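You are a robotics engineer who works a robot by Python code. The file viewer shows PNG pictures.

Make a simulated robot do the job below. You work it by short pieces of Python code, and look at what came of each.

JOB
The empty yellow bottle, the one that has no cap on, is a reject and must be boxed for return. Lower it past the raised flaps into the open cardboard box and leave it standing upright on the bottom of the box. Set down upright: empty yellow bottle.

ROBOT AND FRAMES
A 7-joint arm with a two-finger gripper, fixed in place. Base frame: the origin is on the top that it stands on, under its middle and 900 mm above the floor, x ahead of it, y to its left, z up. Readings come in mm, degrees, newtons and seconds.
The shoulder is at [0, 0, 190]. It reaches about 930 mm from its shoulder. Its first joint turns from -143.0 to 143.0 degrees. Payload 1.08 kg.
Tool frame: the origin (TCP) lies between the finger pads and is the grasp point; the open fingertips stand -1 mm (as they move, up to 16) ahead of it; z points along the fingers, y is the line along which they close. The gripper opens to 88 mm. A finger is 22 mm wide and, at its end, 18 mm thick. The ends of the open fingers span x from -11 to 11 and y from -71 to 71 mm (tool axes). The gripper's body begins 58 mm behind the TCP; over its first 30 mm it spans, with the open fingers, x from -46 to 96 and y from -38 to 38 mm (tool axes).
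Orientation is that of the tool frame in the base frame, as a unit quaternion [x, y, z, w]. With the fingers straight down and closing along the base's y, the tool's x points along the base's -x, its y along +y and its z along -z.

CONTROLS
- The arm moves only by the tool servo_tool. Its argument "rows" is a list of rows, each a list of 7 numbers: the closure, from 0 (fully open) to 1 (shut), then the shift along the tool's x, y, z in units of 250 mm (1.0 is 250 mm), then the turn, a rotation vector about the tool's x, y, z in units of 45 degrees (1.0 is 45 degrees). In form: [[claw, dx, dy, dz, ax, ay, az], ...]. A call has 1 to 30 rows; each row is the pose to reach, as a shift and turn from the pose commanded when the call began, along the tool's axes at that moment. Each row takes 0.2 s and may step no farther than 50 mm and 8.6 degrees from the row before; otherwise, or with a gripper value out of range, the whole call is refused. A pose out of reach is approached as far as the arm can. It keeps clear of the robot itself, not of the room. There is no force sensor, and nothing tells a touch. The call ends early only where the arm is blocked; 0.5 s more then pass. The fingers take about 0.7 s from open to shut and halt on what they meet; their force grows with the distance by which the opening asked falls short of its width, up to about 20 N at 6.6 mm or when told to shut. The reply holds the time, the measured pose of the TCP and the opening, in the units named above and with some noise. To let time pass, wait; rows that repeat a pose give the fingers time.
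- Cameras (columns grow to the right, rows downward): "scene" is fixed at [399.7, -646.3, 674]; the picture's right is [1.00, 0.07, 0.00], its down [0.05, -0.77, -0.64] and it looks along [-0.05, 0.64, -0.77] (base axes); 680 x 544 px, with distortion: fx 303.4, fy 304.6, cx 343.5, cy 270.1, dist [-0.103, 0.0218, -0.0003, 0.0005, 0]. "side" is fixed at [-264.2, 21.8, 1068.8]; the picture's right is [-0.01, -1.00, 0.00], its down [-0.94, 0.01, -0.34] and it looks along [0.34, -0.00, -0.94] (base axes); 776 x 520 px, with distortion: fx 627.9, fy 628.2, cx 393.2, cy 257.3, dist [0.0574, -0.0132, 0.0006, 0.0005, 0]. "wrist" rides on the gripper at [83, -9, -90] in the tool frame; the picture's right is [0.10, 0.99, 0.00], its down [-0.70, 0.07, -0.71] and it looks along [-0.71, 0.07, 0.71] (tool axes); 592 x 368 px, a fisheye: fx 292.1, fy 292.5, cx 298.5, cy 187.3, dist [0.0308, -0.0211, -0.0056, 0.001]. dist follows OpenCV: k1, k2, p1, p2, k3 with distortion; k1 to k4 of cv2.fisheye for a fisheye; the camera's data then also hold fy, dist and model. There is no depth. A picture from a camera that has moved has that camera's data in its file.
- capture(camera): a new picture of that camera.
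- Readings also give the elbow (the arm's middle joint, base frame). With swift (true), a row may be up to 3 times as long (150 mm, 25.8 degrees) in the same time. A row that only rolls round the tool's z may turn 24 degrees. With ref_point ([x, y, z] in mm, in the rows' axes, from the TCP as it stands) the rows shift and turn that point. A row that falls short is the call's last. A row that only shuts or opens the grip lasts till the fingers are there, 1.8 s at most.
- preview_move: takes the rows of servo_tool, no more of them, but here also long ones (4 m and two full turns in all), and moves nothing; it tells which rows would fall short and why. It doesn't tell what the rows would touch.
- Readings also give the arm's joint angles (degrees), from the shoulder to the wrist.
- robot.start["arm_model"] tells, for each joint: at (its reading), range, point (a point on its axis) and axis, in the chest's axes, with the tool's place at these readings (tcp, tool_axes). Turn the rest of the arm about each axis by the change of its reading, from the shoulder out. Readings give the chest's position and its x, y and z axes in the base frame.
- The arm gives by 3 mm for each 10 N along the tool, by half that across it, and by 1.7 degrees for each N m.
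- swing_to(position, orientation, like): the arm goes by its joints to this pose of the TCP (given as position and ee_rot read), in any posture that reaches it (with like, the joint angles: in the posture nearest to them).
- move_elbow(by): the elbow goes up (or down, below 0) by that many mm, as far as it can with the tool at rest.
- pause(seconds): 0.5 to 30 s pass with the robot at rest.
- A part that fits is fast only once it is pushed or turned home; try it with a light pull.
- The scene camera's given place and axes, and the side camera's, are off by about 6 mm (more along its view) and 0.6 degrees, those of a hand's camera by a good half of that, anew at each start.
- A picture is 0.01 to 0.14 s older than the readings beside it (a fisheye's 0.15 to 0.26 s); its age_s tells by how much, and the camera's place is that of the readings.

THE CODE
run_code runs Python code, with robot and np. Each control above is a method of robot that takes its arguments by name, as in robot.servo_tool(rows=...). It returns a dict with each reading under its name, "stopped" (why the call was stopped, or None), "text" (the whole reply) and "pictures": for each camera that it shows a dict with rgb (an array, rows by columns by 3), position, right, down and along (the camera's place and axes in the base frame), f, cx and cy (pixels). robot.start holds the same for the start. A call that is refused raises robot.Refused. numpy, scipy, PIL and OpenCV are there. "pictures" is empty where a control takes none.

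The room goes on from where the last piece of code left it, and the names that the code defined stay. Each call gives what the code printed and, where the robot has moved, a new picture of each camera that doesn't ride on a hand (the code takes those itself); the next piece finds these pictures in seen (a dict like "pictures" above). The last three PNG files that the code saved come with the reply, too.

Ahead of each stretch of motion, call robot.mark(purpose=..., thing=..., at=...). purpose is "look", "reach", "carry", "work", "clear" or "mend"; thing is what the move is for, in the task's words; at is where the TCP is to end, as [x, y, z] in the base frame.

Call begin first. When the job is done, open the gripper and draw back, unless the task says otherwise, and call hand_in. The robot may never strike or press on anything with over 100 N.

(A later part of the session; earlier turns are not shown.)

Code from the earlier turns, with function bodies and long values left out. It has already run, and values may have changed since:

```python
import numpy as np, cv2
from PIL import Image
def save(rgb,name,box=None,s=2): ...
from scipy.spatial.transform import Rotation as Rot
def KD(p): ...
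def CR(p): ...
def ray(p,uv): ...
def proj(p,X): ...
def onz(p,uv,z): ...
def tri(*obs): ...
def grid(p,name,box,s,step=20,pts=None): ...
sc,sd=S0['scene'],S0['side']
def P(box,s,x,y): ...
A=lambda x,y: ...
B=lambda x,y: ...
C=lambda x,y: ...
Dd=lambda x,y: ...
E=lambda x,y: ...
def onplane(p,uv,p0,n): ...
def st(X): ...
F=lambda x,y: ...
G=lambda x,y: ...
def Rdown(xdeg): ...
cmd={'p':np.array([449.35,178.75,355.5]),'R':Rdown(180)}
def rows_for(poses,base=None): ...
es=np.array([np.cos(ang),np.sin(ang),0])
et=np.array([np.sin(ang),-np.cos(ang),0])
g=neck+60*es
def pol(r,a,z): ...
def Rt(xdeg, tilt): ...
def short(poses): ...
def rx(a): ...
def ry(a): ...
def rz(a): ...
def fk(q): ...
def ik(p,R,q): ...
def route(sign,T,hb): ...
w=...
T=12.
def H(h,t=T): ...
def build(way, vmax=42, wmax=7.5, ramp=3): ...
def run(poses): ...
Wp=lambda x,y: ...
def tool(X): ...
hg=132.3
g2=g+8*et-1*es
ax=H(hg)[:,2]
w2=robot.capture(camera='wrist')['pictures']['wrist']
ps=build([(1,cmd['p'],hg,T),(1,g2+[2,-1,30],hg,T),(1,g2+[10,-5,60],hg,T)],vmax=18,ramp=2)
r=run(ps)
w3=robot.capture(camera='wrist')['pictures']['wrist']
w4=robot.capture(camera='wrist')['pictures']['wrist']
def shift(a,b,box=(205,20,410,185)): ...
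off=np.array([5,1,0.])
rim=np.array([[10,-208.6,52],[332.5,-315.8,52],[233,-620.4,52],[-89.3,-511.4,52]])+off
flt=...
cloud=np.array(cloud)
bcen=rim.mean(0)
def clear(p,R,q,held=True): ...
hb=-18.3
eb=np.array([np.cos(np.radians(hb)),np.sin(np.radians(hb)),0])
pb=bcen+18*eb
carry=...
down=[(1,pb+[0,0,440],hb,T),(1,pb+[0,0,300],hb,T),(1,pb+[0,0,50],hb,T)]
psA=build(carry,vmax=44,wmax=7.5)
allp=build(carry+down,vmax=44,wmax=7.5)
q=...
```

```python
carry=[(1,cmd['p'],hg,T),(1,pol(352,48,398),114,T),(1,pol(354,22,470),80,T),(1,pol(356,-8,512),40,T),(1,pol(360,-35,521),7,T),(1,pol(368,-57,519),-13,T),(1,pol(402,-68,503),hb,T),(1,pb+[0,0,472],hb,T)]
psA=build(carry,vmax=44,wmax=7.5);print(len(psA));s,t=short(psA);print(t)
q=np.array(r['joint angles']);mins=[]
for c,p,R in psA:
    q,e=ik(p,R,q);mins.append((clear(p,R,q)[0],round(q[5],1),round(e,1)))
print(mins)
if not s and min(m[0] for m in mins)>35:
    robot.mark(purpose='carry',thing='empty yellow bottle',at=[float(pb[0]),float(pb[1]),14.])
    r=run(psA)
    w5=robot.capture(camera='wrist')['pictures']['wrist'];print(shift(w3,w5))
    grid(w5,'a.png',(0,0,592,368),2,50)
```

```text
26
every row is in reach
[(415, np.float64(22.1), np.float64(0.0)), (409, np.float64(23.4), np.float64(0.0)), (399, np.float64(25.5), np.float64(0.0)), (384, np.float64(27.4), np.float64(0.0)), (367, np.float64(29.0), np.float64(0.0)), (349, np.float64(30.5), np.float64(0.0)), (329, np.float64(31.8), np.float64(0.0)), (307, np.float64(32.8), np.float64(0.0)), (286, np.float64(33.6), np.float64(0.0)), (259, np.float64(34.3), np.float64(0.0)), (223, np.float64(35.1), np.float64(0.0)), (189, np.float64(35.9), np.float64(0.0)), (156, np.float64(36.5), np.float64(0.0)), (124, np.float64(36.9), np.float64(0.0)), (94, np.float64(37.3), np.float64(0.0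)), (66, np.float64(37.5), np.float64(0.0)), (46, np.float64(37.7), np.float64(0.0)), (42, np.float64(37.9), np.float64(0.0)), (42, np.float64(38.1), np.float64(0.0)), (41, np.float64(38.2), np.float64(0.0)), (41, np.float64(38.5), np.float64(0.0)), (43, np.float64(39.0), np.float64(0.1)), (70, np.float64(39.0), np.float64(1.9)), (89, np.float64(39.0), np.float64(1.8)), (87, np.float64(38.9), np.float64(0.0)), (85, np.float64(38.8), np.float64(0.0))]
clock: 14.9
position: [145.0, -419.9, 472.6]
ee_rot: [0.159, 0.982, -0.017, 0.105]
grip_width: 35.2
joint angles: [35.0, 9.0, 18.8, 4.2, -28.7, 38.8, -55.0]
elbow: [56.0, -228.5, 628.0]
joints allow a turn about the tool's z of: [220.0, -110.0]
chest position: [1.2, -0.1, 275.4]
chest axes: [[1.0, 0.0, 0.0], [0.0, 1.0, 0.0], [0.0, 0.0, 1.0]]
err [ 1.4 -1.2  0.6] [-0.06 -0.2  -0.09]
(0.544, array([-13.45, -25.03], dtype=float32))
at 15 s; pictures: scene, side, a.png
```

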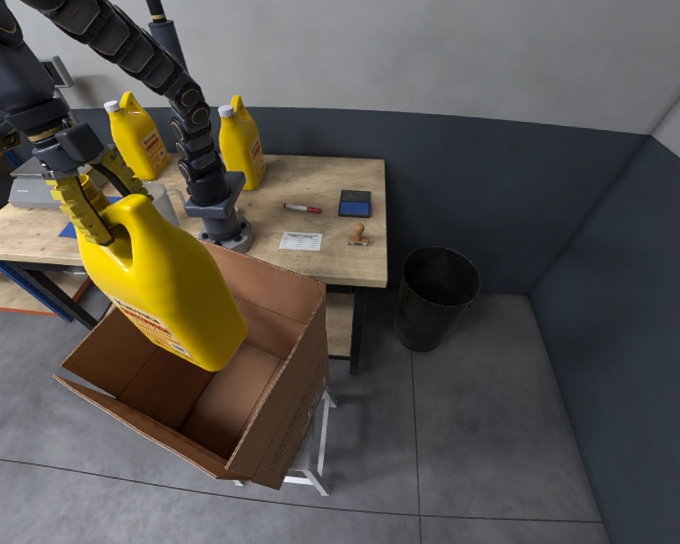

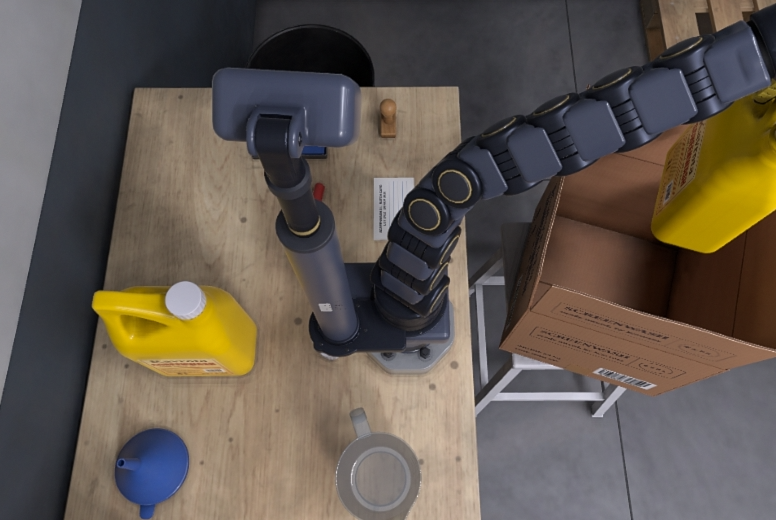

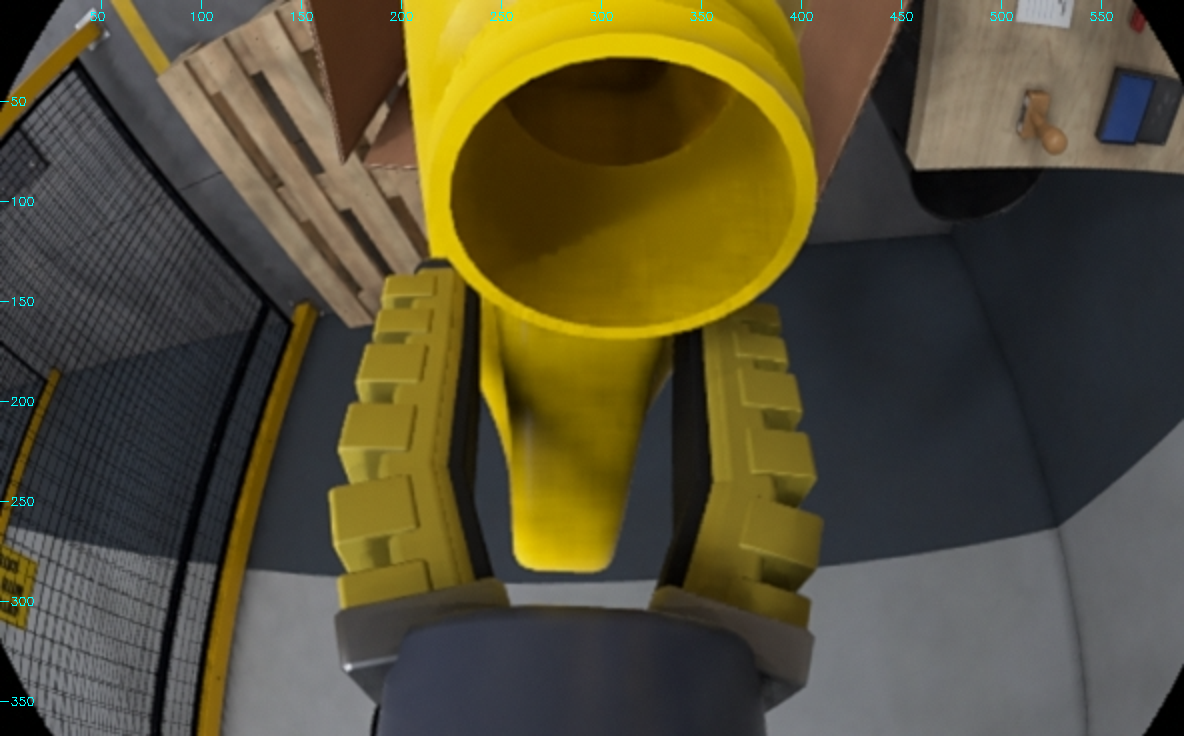

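```python
from scipy.optimize import least_squares
from scipy.ndimage import map_coordinates
sc5,sd5=seen['scene'],seen['side']
w6=robot.capture(camera='wrist')['pictures']['wrist'];print('creep',shift(w5,w6))
def toolcam(w):
    c=dict(w);R=np.array([[0.10,0.99,0],[-.70,.07,-.71],[-.71,.07,.71]]);R0=CR(robot_w0)@Rdown(180)
    c['position']=np.array([83.,-5.7,-90]);c['right'],c['down'],c['along']=R0;return c
robot_w0=w['pictures']['wrist'] if isinstance(w,dict) else None
if robot_w0 is None:
    robot_w0={'right':[-0.1019,0.9948,-0.0011],'down':[0.7015,0.0726,0.7091],'along':[0.7054,0.0715,-0.7051]}
def rimpts(w,c,a,b):
    im=np.asarray(w['rgb']).astype(float)[:,:,:2].mean(2);out=[]
    for th in np.radians(np.arange(0,360,10)):
        rr=np.linspace(.92,1.07,61);xs=c[0]+a*rr*np.cos(th);ys=c[1]+b*rr*np.sin(th)
        v=np.gradient(cv2.GaussianBlur(map_coordinates(im,[ys,xs],order=1).reshape(-1,1),(1,7),2).ravel());k=v.argmax();out.append((xs[k],ys[k]))
    return np.array(out)
def fitc(w,pts):
    c=toolcam(w);rays=[ray(c,p) for p in pts]
    def res(x):
        n=ry(x[3])@rx(x[4])@np.array([0,0,1.]);return [np.linalg.norm(o+d*((x[:3]-o)@n)/(d@n)-x[:3])-16 for o,d in rays]
    s=least_squares(res,[55,0,-45,12,0],loss='soft_l1',f_scale=.1);return s.x.round(2),np.std(s.fun).round(3)
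for wq,c,a,b in ((w2,Wp(622,225),87.5,63.5),(w3,Wp(622,222),87.5,63.5),(w5,Wp(623,192),86,67)):
    print(fitc(wq,rimpts(wq,c,a,b)))
print('world up in tool',H(0).T@[0,0,-1])
def bottle_pts(p,R,rot=0):
    Rb=R@H(0).T;out=[]
    for s_,t_ in [(-92,-50),(-92,50),(70,50),(70,-50)]: out.append(p+Rb@(ry(rot)@np.array([s_,t_,-267.])))
    return np.array(out)
bp=bottle_pts(np.array(r['position']),cmd['R'])
grid(sc5,'a.png',(20,110,280,400),4,20,pts=bp)
grid(sd5,'b.png',(620,60,776,280),5,20,pts=bp)
```

```text
creep (1.0, array([-0.,  0.], dtype=float32))
(array([ 53.99,  -0.55, -44.99,  11.74,   0.4 ]), np.float64(0.191))
(array([ 54.29,  -0.71, -44.88,  12.14,   0.35]), np.float64(0.063))
(array([ 56.39,  -0.64, -42.69,   9.9 ,   0.82]), np.float64(0.058))
world up in tool [0.20791169 0.         0.9781476 ]
at 15 s; pictures: a.png, b.png
```

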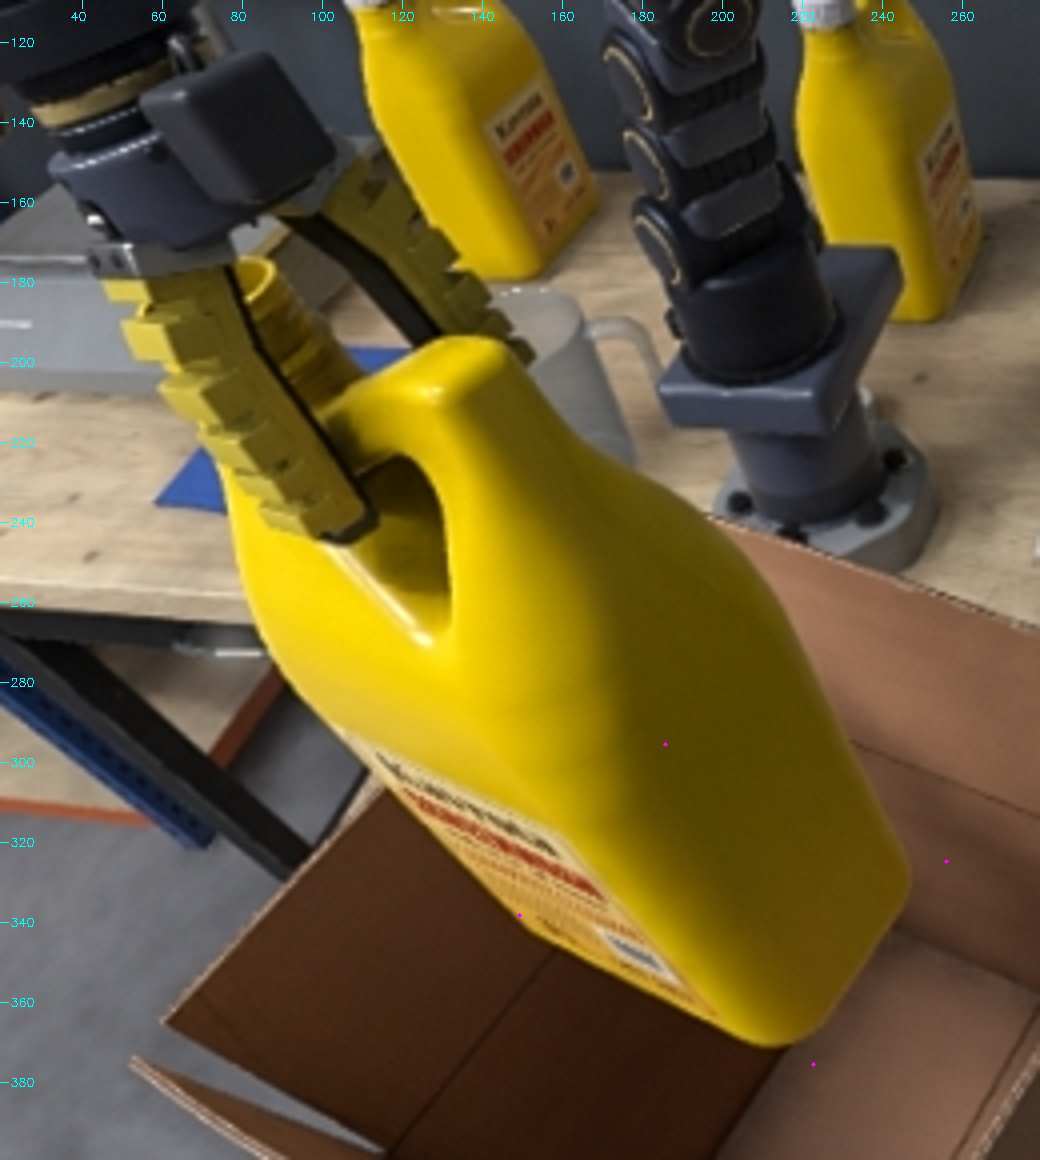

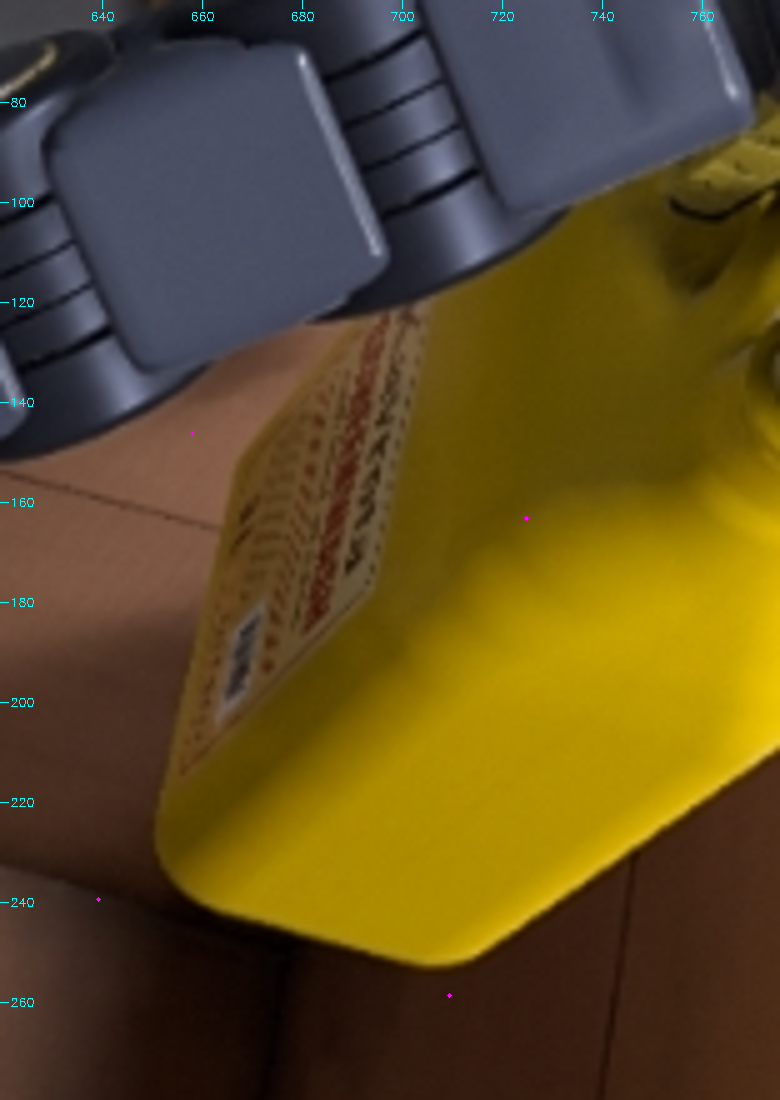

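```python
def tiles(items,name,s=8,h=20):
    ims=[]
    for p,(u,v) in items:
        im=Image.fromarray(np.asarray(p['rgb']).astype(np.uint8)).crop((u-h,v-h,u+h,v+h)).resize((2*h*s,2*h*s),Image.BICUBIC)
        a=np.array(im).astype(float);a=(255*(a/255)**.7).astype(np.uint8);cv2.circle(a,(h*s+s//2,h*s+s//2),2,(255,0,255),-1);cv2.putText(a,f'{u},{v}',(3,14),0,.5,(0,255,255),1);ims.append(a)
    while len(ims)%4: ims.append(np.zeros_like(ims[0]))
    Image.fromarray(np.vstack([np.hstack(ims[i:i+4]) for i in range(0,len(ims),4)])).save(name)
tiles([(sc,(386,279)),(sc,(385,160)),(sc,(419,516)),(sc,(279,248)),(sc,(320,250)),(sc,(283,231)),(sc,(237,340)),(sc,(178,430)),(sc,(279,489)),(sc,(329,378)),(sc,(207,285)),(sc,(117,398))],'a.png')
tiles([(sd5,(458,87)),(sd5,(135,88)),(sd5,(374,178)),(sd5,(413,178)),(sd5,(374,239)),(sd,(677,250)),(sd,(499,347)),(sd,(653,396)),(sd,(576,120)),(sd,(540,180)),(sd,(620,440)),(sd,(480,180))],'b.png')
```

```text
at 15 s; pictures: a.png, b.png
```

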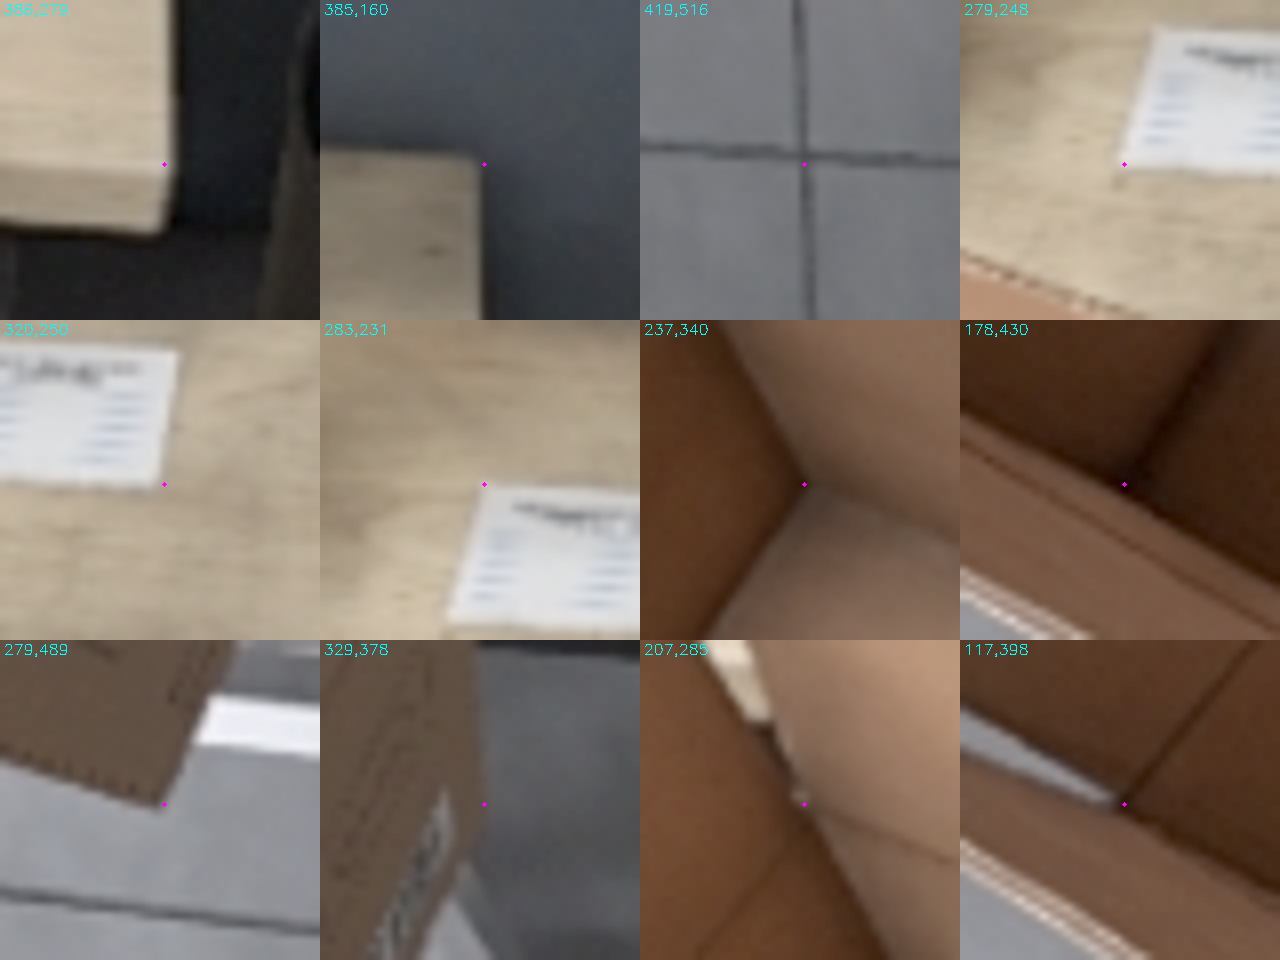

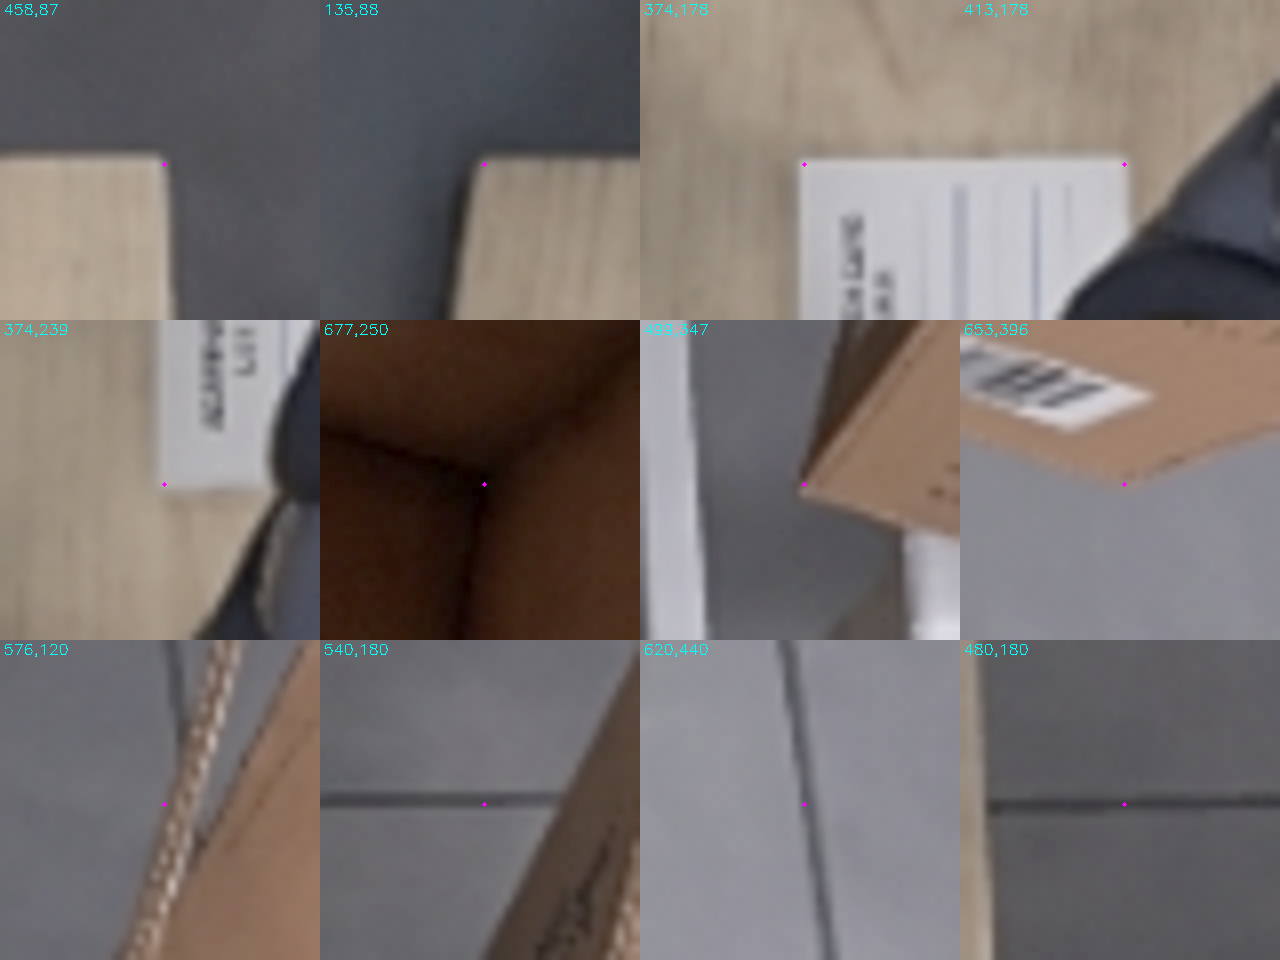

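```python
neck_true=np.array([158.2,308,266.9])+H(hg)@np.array([54,-.6,-45]);print(neck_true)
def camx(p,x):
    c=dict(p);c['position']=p['position']+x[:3];R=CR(p)@Rot.from_rotvec(x[3:6],degrees=True).as_matrix().T
    c['right'],c['down'],c['along']=R;return c
names='tx ty0 ty1 fx fy p1x p1y p2x p2y p3x p3y bx by yaw L W th z0 tf zr'.split()
x0=np.r_[np.zeros(12),[487,-118,524,700,-650,180,50,290,50,290,-15,125,-414,-18.3,172,162,4,-258,5,52]]
def res(x):
    a,b=camx(sc,x[:6]),camx(sd,x[6:12]);v=dict(zip(names,x[12:]));out=[]
    def ob(c,X,uv,s=.4): out.extend((proj(c,X)[0]-uv)/s)
    def bx(i,j,z,inner):
        t=v['th']*inner;return np.array([v['bx'],v['by'],z])+rz(v['yaw'])@[i*(v['L']-t),j*(v['W']-t),0]
    ob(a,[v['tx'],v['ty0'],0],(387.5,279.8),.6);ob(b,[v['tx'],v['ty0'],0],(458.2,85.9),.6)
    ob(a,[v['tx'],v['ty1'],0],(384.7,158.8),.6);ob(b,[v['tx'],v['ty1'],0],(134,87),.6)
    ob(a,[v['fx'],v['fy'],-900],(419,515),.3)
    for uv in((577.3,105),(620.3,440)): out.append((onz(b,uv,-900)[1]-v['fy'])/1.5)
    for uv in((480,180.1),(540,179.4)): out.append((onz(b,uv,-900)[0]-v['fx'])/1.5)
    for k,u1,u2 in(('p1',(282.8,231.1),(373.3,239.6)),('p2',(321.9,233.4),(373.3,177.2)),('p3',(319.2,250.3),(413.4,177.1))):
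        X=[v[k+'x'],v[k+'y'],.5];ob(a,X,u1);ob(b,X,u2)
    z1=v['z0']+v['tf']
    ob(a,bx(-1,1,z1,1),(237.3,339.5),.6);ob(a,bx(1,-1,v['z0'],0),(278.7,489.7));ob(a,bx(1,1,v['z0'],0),(329.3,378.5),1.2)
    ob(a,bx(-1,1,v['zr'],1),(206.7,284.7),.7);ob(a,bx(-1,-1,v['zr'],1),(116.5,397.8),.7);ob(a,bx(1,-1,v['zr'],0),A(845,1042),1)
    ob(b,bx(1,-1,z1,1),(677.2,249),.7);ob(b,bx(-1,1,v['z0'],0),(498.4,348));ob(b,bx(-1,-1,v['z0'],0),(653.5,396.2))
    ob(b,bx(-1,1,v['zr'],0),B(212,722),.9);ob(b,bx(-1,-1,v['zr'],0),B(806,900),.9);ob(b,bx(1,-1,v['zr'],1),B(879,349),.9)
    ob(a,neck_true,C(682,222),.7);ob(b,neck_true,(218.3,143.5),1.2)
    out.extend(x[:3]/5);out.extend(x[3:6]/.45);out.extend(x[6:9]/5);out.extend(x[9:12]/.45);out.append((v['th']-4)/1.5);out.append((v['tf']-5)/2.5)
    return np.array(out)
s=least_squares(res,x0);sig=np.sqrt(np.diag(np.linalg.inv(s.jac.T@s.jac)))
print(s.x[:12].round(2));print({n:(round(a,1),round(b,1)) for n,a,b in zip(names,s.x[12:].tolist(),sig[12:].tolist())});print(s.fun.round(1))
scC,sdC=camx(sc,s.x[:6]),camx(sd,s.x[6:12]);V=dict(zip(names,s.x[12:]))
```

```text
[200.48900236 262.41650712 299.68941073]
[ 9.74 -4.32  2.51  0.06 -0.82  0.15  6.59  1.15  2.32  0.01 -0.18  0.35]
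{'tx': (503.7, 2.0), 'ty0': (-114.1, 2.3), 'ty1': (533.8, 2.4), 'fx': (753.1, 4.0), 'fy': (-657.4, 3.9), 'p1x': (170.9, 1.7), 'p1y': (56.1, 1.8), 'p2x': (298.7, 1.8), 'p2y': (56.3, 1.9), 'p3x': (298.7, 1.8), 'p3y': (-19.7, 1.9), 'bx': (138.1, 2.2), 'by': (-415.3, 2.7), 'yaw': (-18.1, 0.1), 'L': (172.6, 0.8), 'W': (163.8, 0.6), 'th': (4.3, 0.8), 'z0': (-265.2, 2.9), 'tf': (4.4, 2.1), 'zr': (46.8, 2.1)}
[-0.7 -0.4  0.2 -0.7 -1.6  0.7 -0.2 -0.7  0.1 -0.3 -0.3  0.7 -0.1  0.2
  1.1  0.1  0.1  0.7  1.1 -0.1  0.1  0.7  0.4  0.7 -0.3  0.3  0.1  0.5
  0.3 -0.5 -0.1 -0.3  0.7  1.1 -1.9 -0.2 -0.   0.4  0.2 -0.7  1.2  0.2
 -0.5  0.1 -2.3 -1.2  1.1  0.1 -1.   0.7 -0.4 -1.6  0.7 -1.6  1.9 -0.9
  0.5  0.1 -1.8  0.3  1.3  0.2  0.5  0.  -0.4  0.8  0.2 -0.2]
at 15 s; pictures: none, as the robot has not moved
```

```python
cloud=cloud+np.array([V['bx']-bcen[0],V['by']-bcen[1],-4]);bcen=np.array([V['bx'],V['by'],47.])
pb=bcen+14*eb;pb[2]=0;T2=9.8
ps=build([(1,cmd['p'],hb,T),(1,pb+[0,0,380],hb,11.5),(1,pb+[0,0,200],hb,T2),(1,pb+[0,0,24],hb,T2)],vmax=36,ramp=3)
ps=ps[:-1]+[(1,pb+[0,0,z],H(hb,T2)) for z in (20,13,8,5)]
print(len(ps),[round(p[1][2]) for p in ps]);s_,t=short(ps);print(t)
q=np.array(r['joint angles']);cl=[]
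for c,p,R in ps:
    q,e=ik(p,R,q);cl.append(clear(p,R,q))
print(np.min(cl,axis=0),q.round())
if not s_ and np.min(cl)>40:
    robot.mark(purpose='carry',thing='empty yellow bottle',at=[float(pb[0]),float(pb[1]),5.])
    r=run(ps)
    w7=robot.capture(camera='wrist')['pictures']['wrist']
    grid(w7,'a.png',(0,0,592,368),2,50)
    grid(robot.capture(camera='scene')['pictures']['scene'],'b.png',(130,280,330,480),5,20)
    grid(robot.capture(camera='side')['pictures']['side'],'c.png',(520,130,740,350),5,20)
```

```text
19 [465, 447, 418, 384, 350, 316, 282, 248, 214, 180, 146, 112, 78, 49, 31, 20, 13, 8, 5]
every row is in reach
[76 57 97] [ 37.  20.  36.  18. -36.  11. -56.]
clock: 19.1
position: [150.6, -419.0, 6.9]
ee_rot: [0.16, 0.983, -0.013, 0.085]
grip_width: 34.5
joint angles: [44.2, 20.3, 30.6, 19.9, -33.8, 9.6, -53.5]
elbow: [65.6, -324.6, 372.2]
joints allow a turn about the tool's z of: [230.0, -110.0]
chest position: [1.2, -0.1, 275.4]
chest axes: [[1.0, 0.0, 0.0], [0.0, 1.0, -0.0001], [0.0, 0.0001, 1.0]]
err [-0.8  0.7  1.9] [ 0.07 -0.1  -0.18]
at 19 s; pictures: scene, side, a.png, b.png, c.png
```

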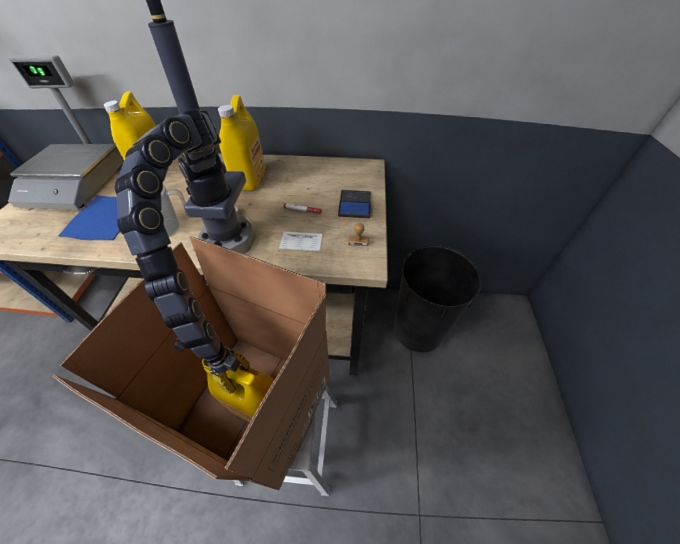

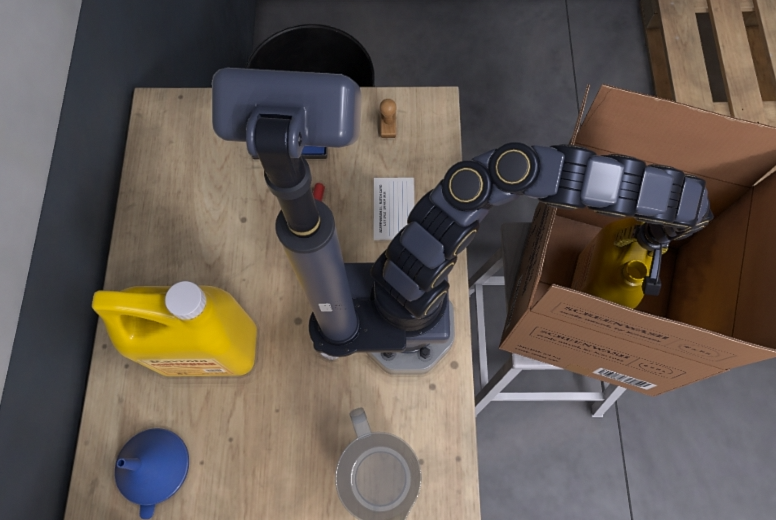

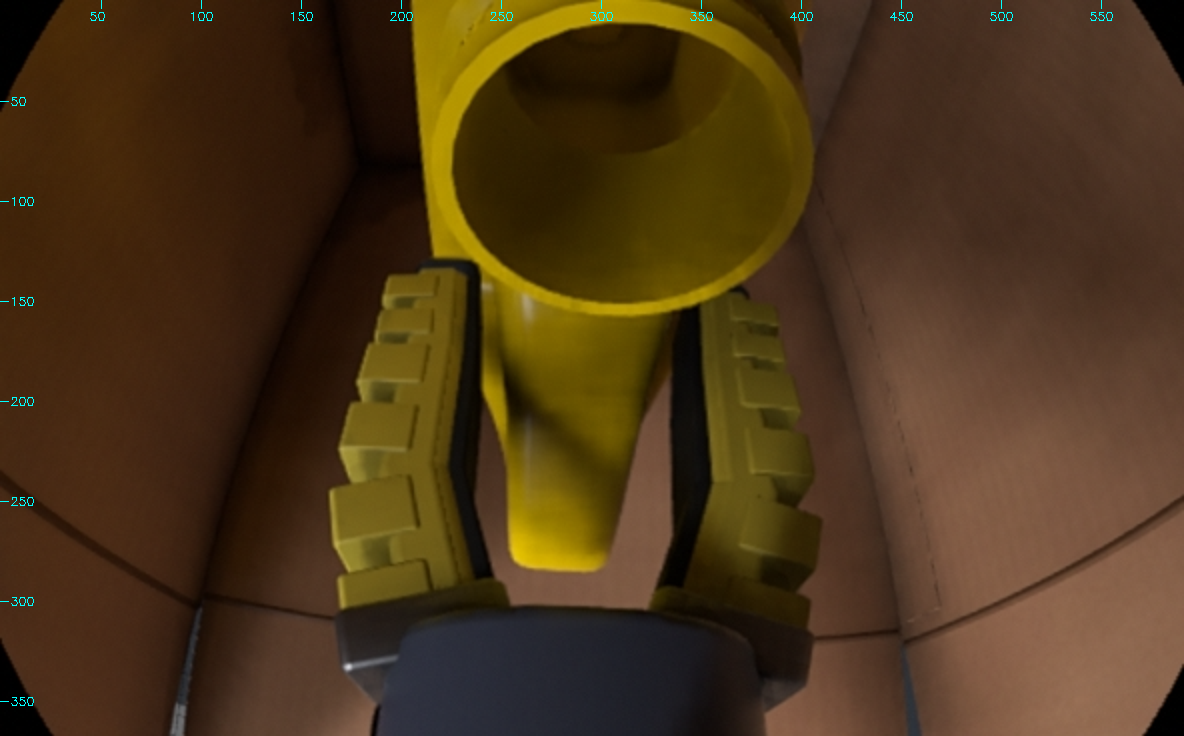

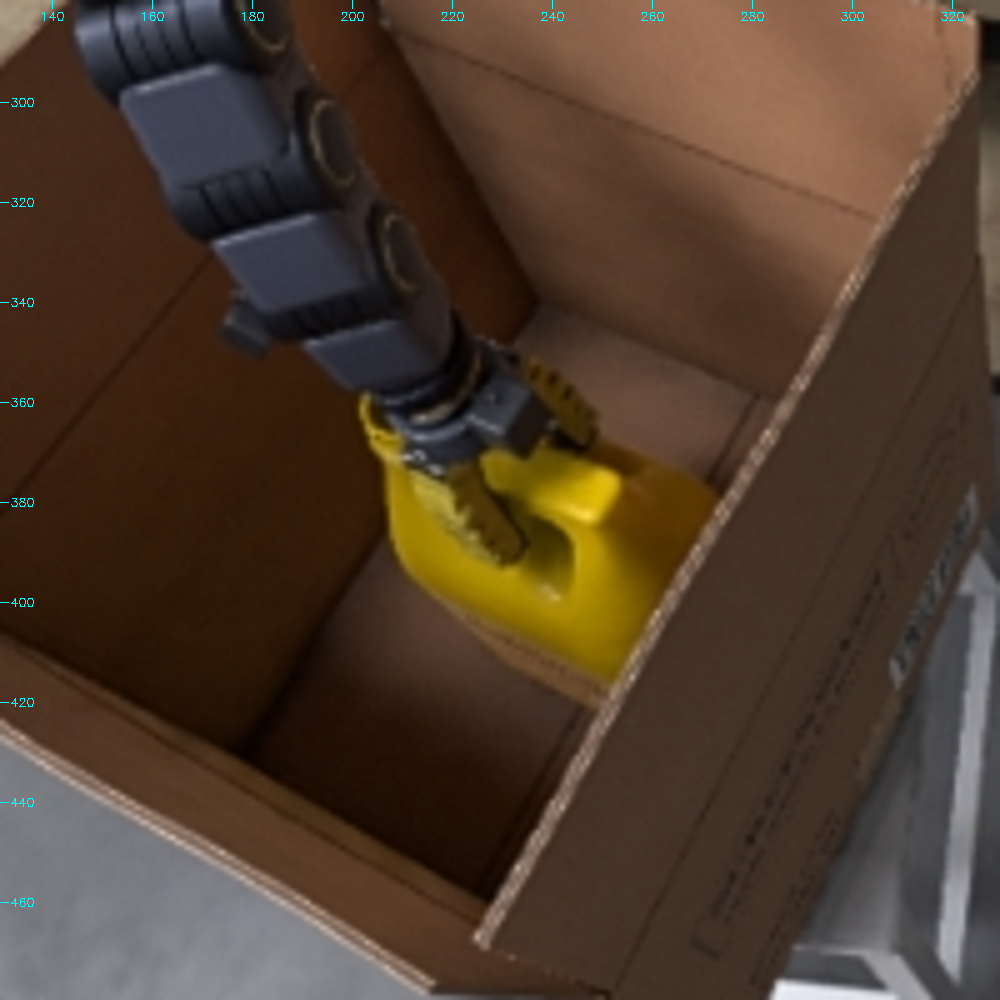

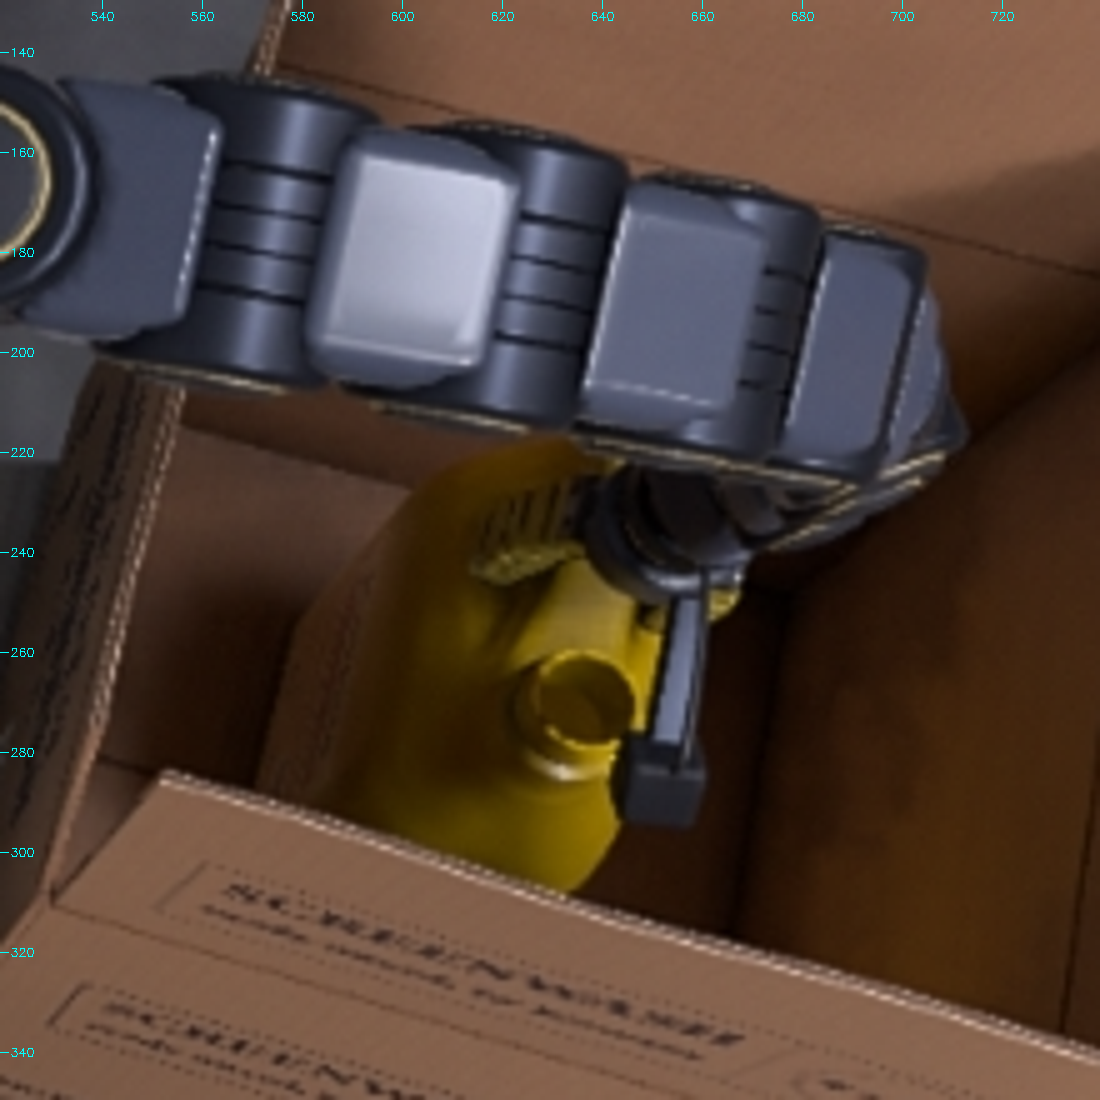

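```python
f7=fitc(w7,rimpts(w7,Wp(622,163),84.5,70));print(f7)
w8=robot.capture(camera='wrist')['pictures']['wrist'];print('creep',shift(w7,w8))
Rm=Rot.from_quat(r['ee_rot']).as_matrix();pm=np.array(r['position'])
wc=dict(w8);wc['position']=w8['position']+Rm@[0,3.3,0]
def bxp(i,j,z): return np.array([V['bx'],V['by'],z])+rz(V['yaw'])@[i*(V['L']-V['th']),j*(V['W']-V['th']),0]
for nm,X,uv in (('floor +x-y',bxp(1,-1,-261),Wp(357,163)),('rim +x-y',bxp(1,-1,47),Wp(200,598)),('rim +x+y',bxp(1,1,47),Wp(901,636))):
    o,d=ray(wc,uv);k=((X-o)[:2]@d[:2])/(d[:2]@d[:2]);print(nm,proj(wc,X).round(1),np.round(uv,1),(o+k*d).round(1),X.round(1))
n=Rm@ry(f7[0][3])@rx(f7[0][4])@[0,0,1.];print('bottle down axis',n.round(3),'tilt along box',np.degrees(n@eb).round(2))
nk=pm+Rm@f7[0][:3];print('neck',nk.round(1),'floor if standing',(nk[2]-neck_true[2]).round(1))
a=np.asarray(w8['rgb']).astype(float);a=(255*(a/255)**.5).astype(np.uint8);w8b=dict(w8);w8b['rgb']=a
grid(w8b,'a.png',(130,0,450,160),4,20,pts=[bxp(1,-1,-261)-Rm@[0,3.3,0],bxp(1,1,-261)-Rm@[0,3.3,0]])
```

```text
(array([ 58.38,  -0.94, -40.2 ,   7.91,  -0.25]), np.float64(0.139))
creep (1.0, array([-0., -0.], dtype=float32))
floor +x-y [[182.3  86.7]] [178.  81.] [ 240.9 -625.2 -268. ] [ 248.6 -619.1 -261. ]
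rim +x-y [[105.3 302.1]] [ 99.5 298.5] [ 243.8 -623.    45.4] [ 248.6 -619.1   47. ]
rim +x+y [[446.8 320.8]] [450.  317.5] [ 346.6 -312.5   44.4] [ 347.5 -315.9   47. ]
bottle down axis [ 0.034 -0.005 -0.999] tilt along box 1.96
neck [  89.2 -399.5   36.5] floor if standing -263.2
at 19 s; pictures: a.png
```

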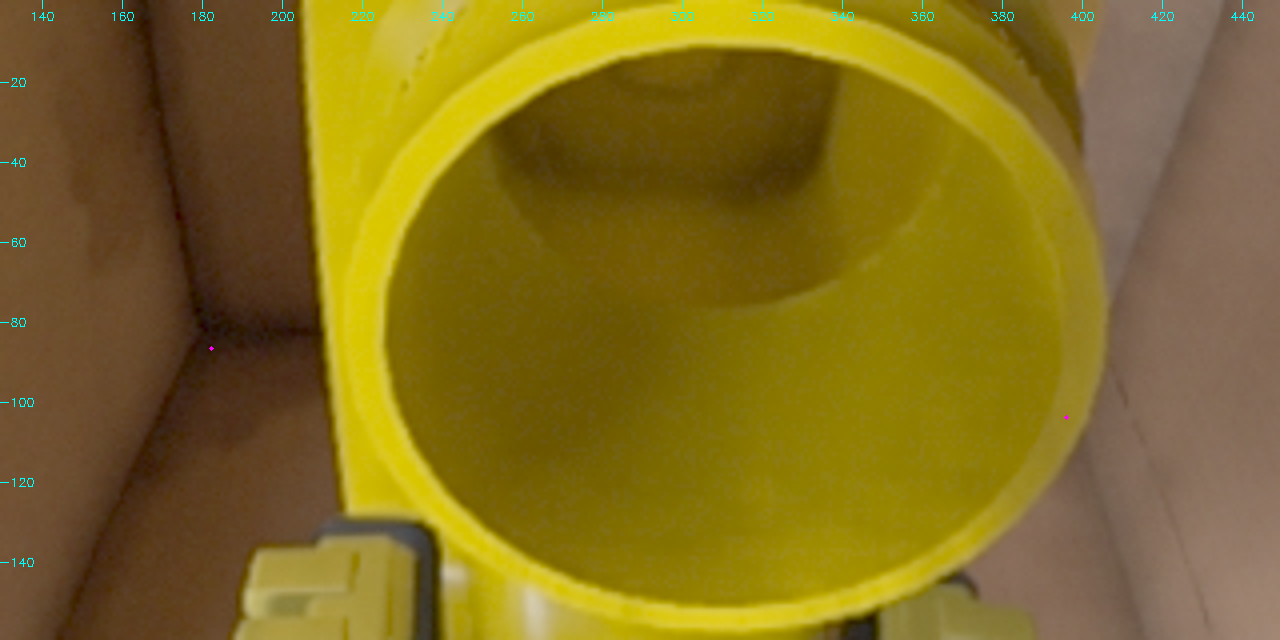

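```python
robot.mark(purpose='carry',thing='empty yellow bottle',at=[float(pb[0]),float(pb[1]),-1.])
r=run([(1,pb+[0,0,z],H(hb,T2)) for z in (3,1,-1)])
w9=robot.capture(camera='wrist')['pictures']['wrist']
sh=shift(w8,w9,(225,0,405,160));print(sh)
f9=fitc(w9,rimpts(w9,np.array(Wp(622,163))+sh[1],85,69));print(f9)
Rm=Rot.from_quat(r['ee_rot']).as_matrix();pm=np.array(r['position'])
n=Rm@ry(f9[0][3])@rx(f9[0][4])@[0,0,1.];print('axis',n.round(3),'neck',(pm+Rm@f9[0][:3]).round(1))
grid(w9,'a.png',(0,0,592,368),2,50)
```

```text
clock: 19.9
position: [153.8, -421.3, 6.5]
ee_rot: [0.159, 0.983, -0.015, 0.086]
grip_width: 38.6
joint angles: [43.7, 20.5, 30.6, 19.7, -32.4, 9.5, -54.6]
elbow: [67.9, -324.3, 369.5]
joints allow a turn about the tool's z of: [230.0, -110.0]
chest position: [1.2, -0.1, 275.4]
chest axes: [[1.0, 0.0, 0.0001], [0.0, 1.0, -0.0002], [-0.0001, 0.0002, 1.0]]
err [ 2.4 -1.6  7.5] [-0.19 -0.17 -0.09]
(0.988, array([-0.64,  3.79], dtype=float32))
(array([ 57.93,  -1.1 , -41.25,   8.58,  -0.75]), np.float64(0.167))
axis [ 0.027  0.002 -1.   ] neck [  92.5 -402.    37. ]
at 20 s; pictures: scene, side, a.png
```

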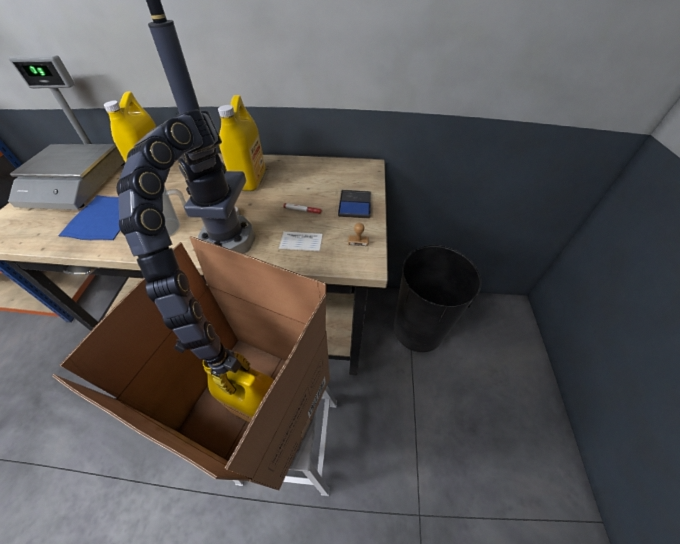

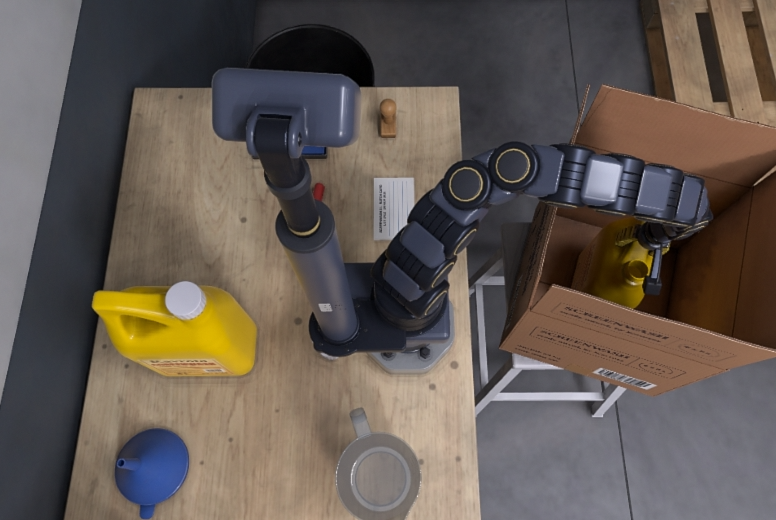

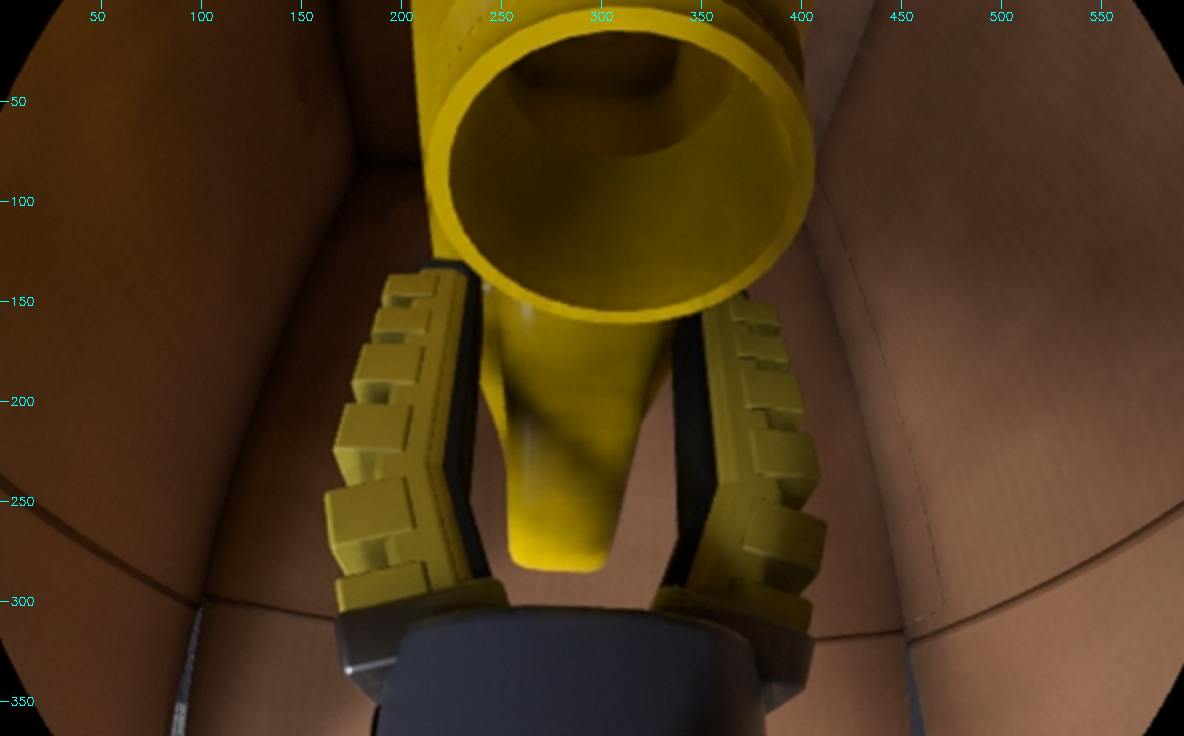

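```python
pr=pb+5*eb
rel=[(1,pr+[0,0,4.5],H(hb,T2)),(.25,pr+[0,0,4.5],H(hb,T2))]
up=build([(.25,pr+[0,0,4.5],hb,T2),(.15,pr+[0,0,70],hb,T2),(0,pr+[0,0,200],hb,T2),(0,pr+[0,0,330],hb,T2)],vmax=38,ramp=4)
ps=rel+up;s_,t=short(ps);print(len(ps),t)
if not s_:
    robot.mark(purpose='clear',thing='empty yellow bottle',at=[float(pr[0]),float(pr[1]),330.])
    r=run(ps)
    w10=robot.capture(camera='wrist')['pictures']['wrist']
    scE=robot.capture(camera='scene')['pictures']['scene'];sdE=robot.capture(camera='side')['pictures']['side']
    grid(w10,'a.png',(0,0,592,368),2,50)
    grid(scE,'b.png',(160,310,310,460),6,10)
    grid(sdE,'c.png',(540,180,700,340),6,10)
```

```text
15 every row is in reach
clock: 23.5
position: [156.1, -420.2, 329.8]
ee_rot: [0.159, 0.984, -0.015, 0.084]
grip_width: 85.8
joint angles: [42.2, 7.1, 23.3, 15.9, -36.0, 26.9, -43.4]
elbow: [32.3, -248.5, 579.9]
joints allow a turn about the tool's z of: [230.0, -130.0]
chest position: [1.2, -0.1, 275.4]
chest axes: [[1.0, 0.0, 0.0], [0.0, 1.0, 0.0], [0.0, 0.0, 1.0]]
err [-0.   1.  -0.2] [-0.15  0.07 -0.07]
at 23 s; pictures: scene, side, a.png, b.png, c.png
```

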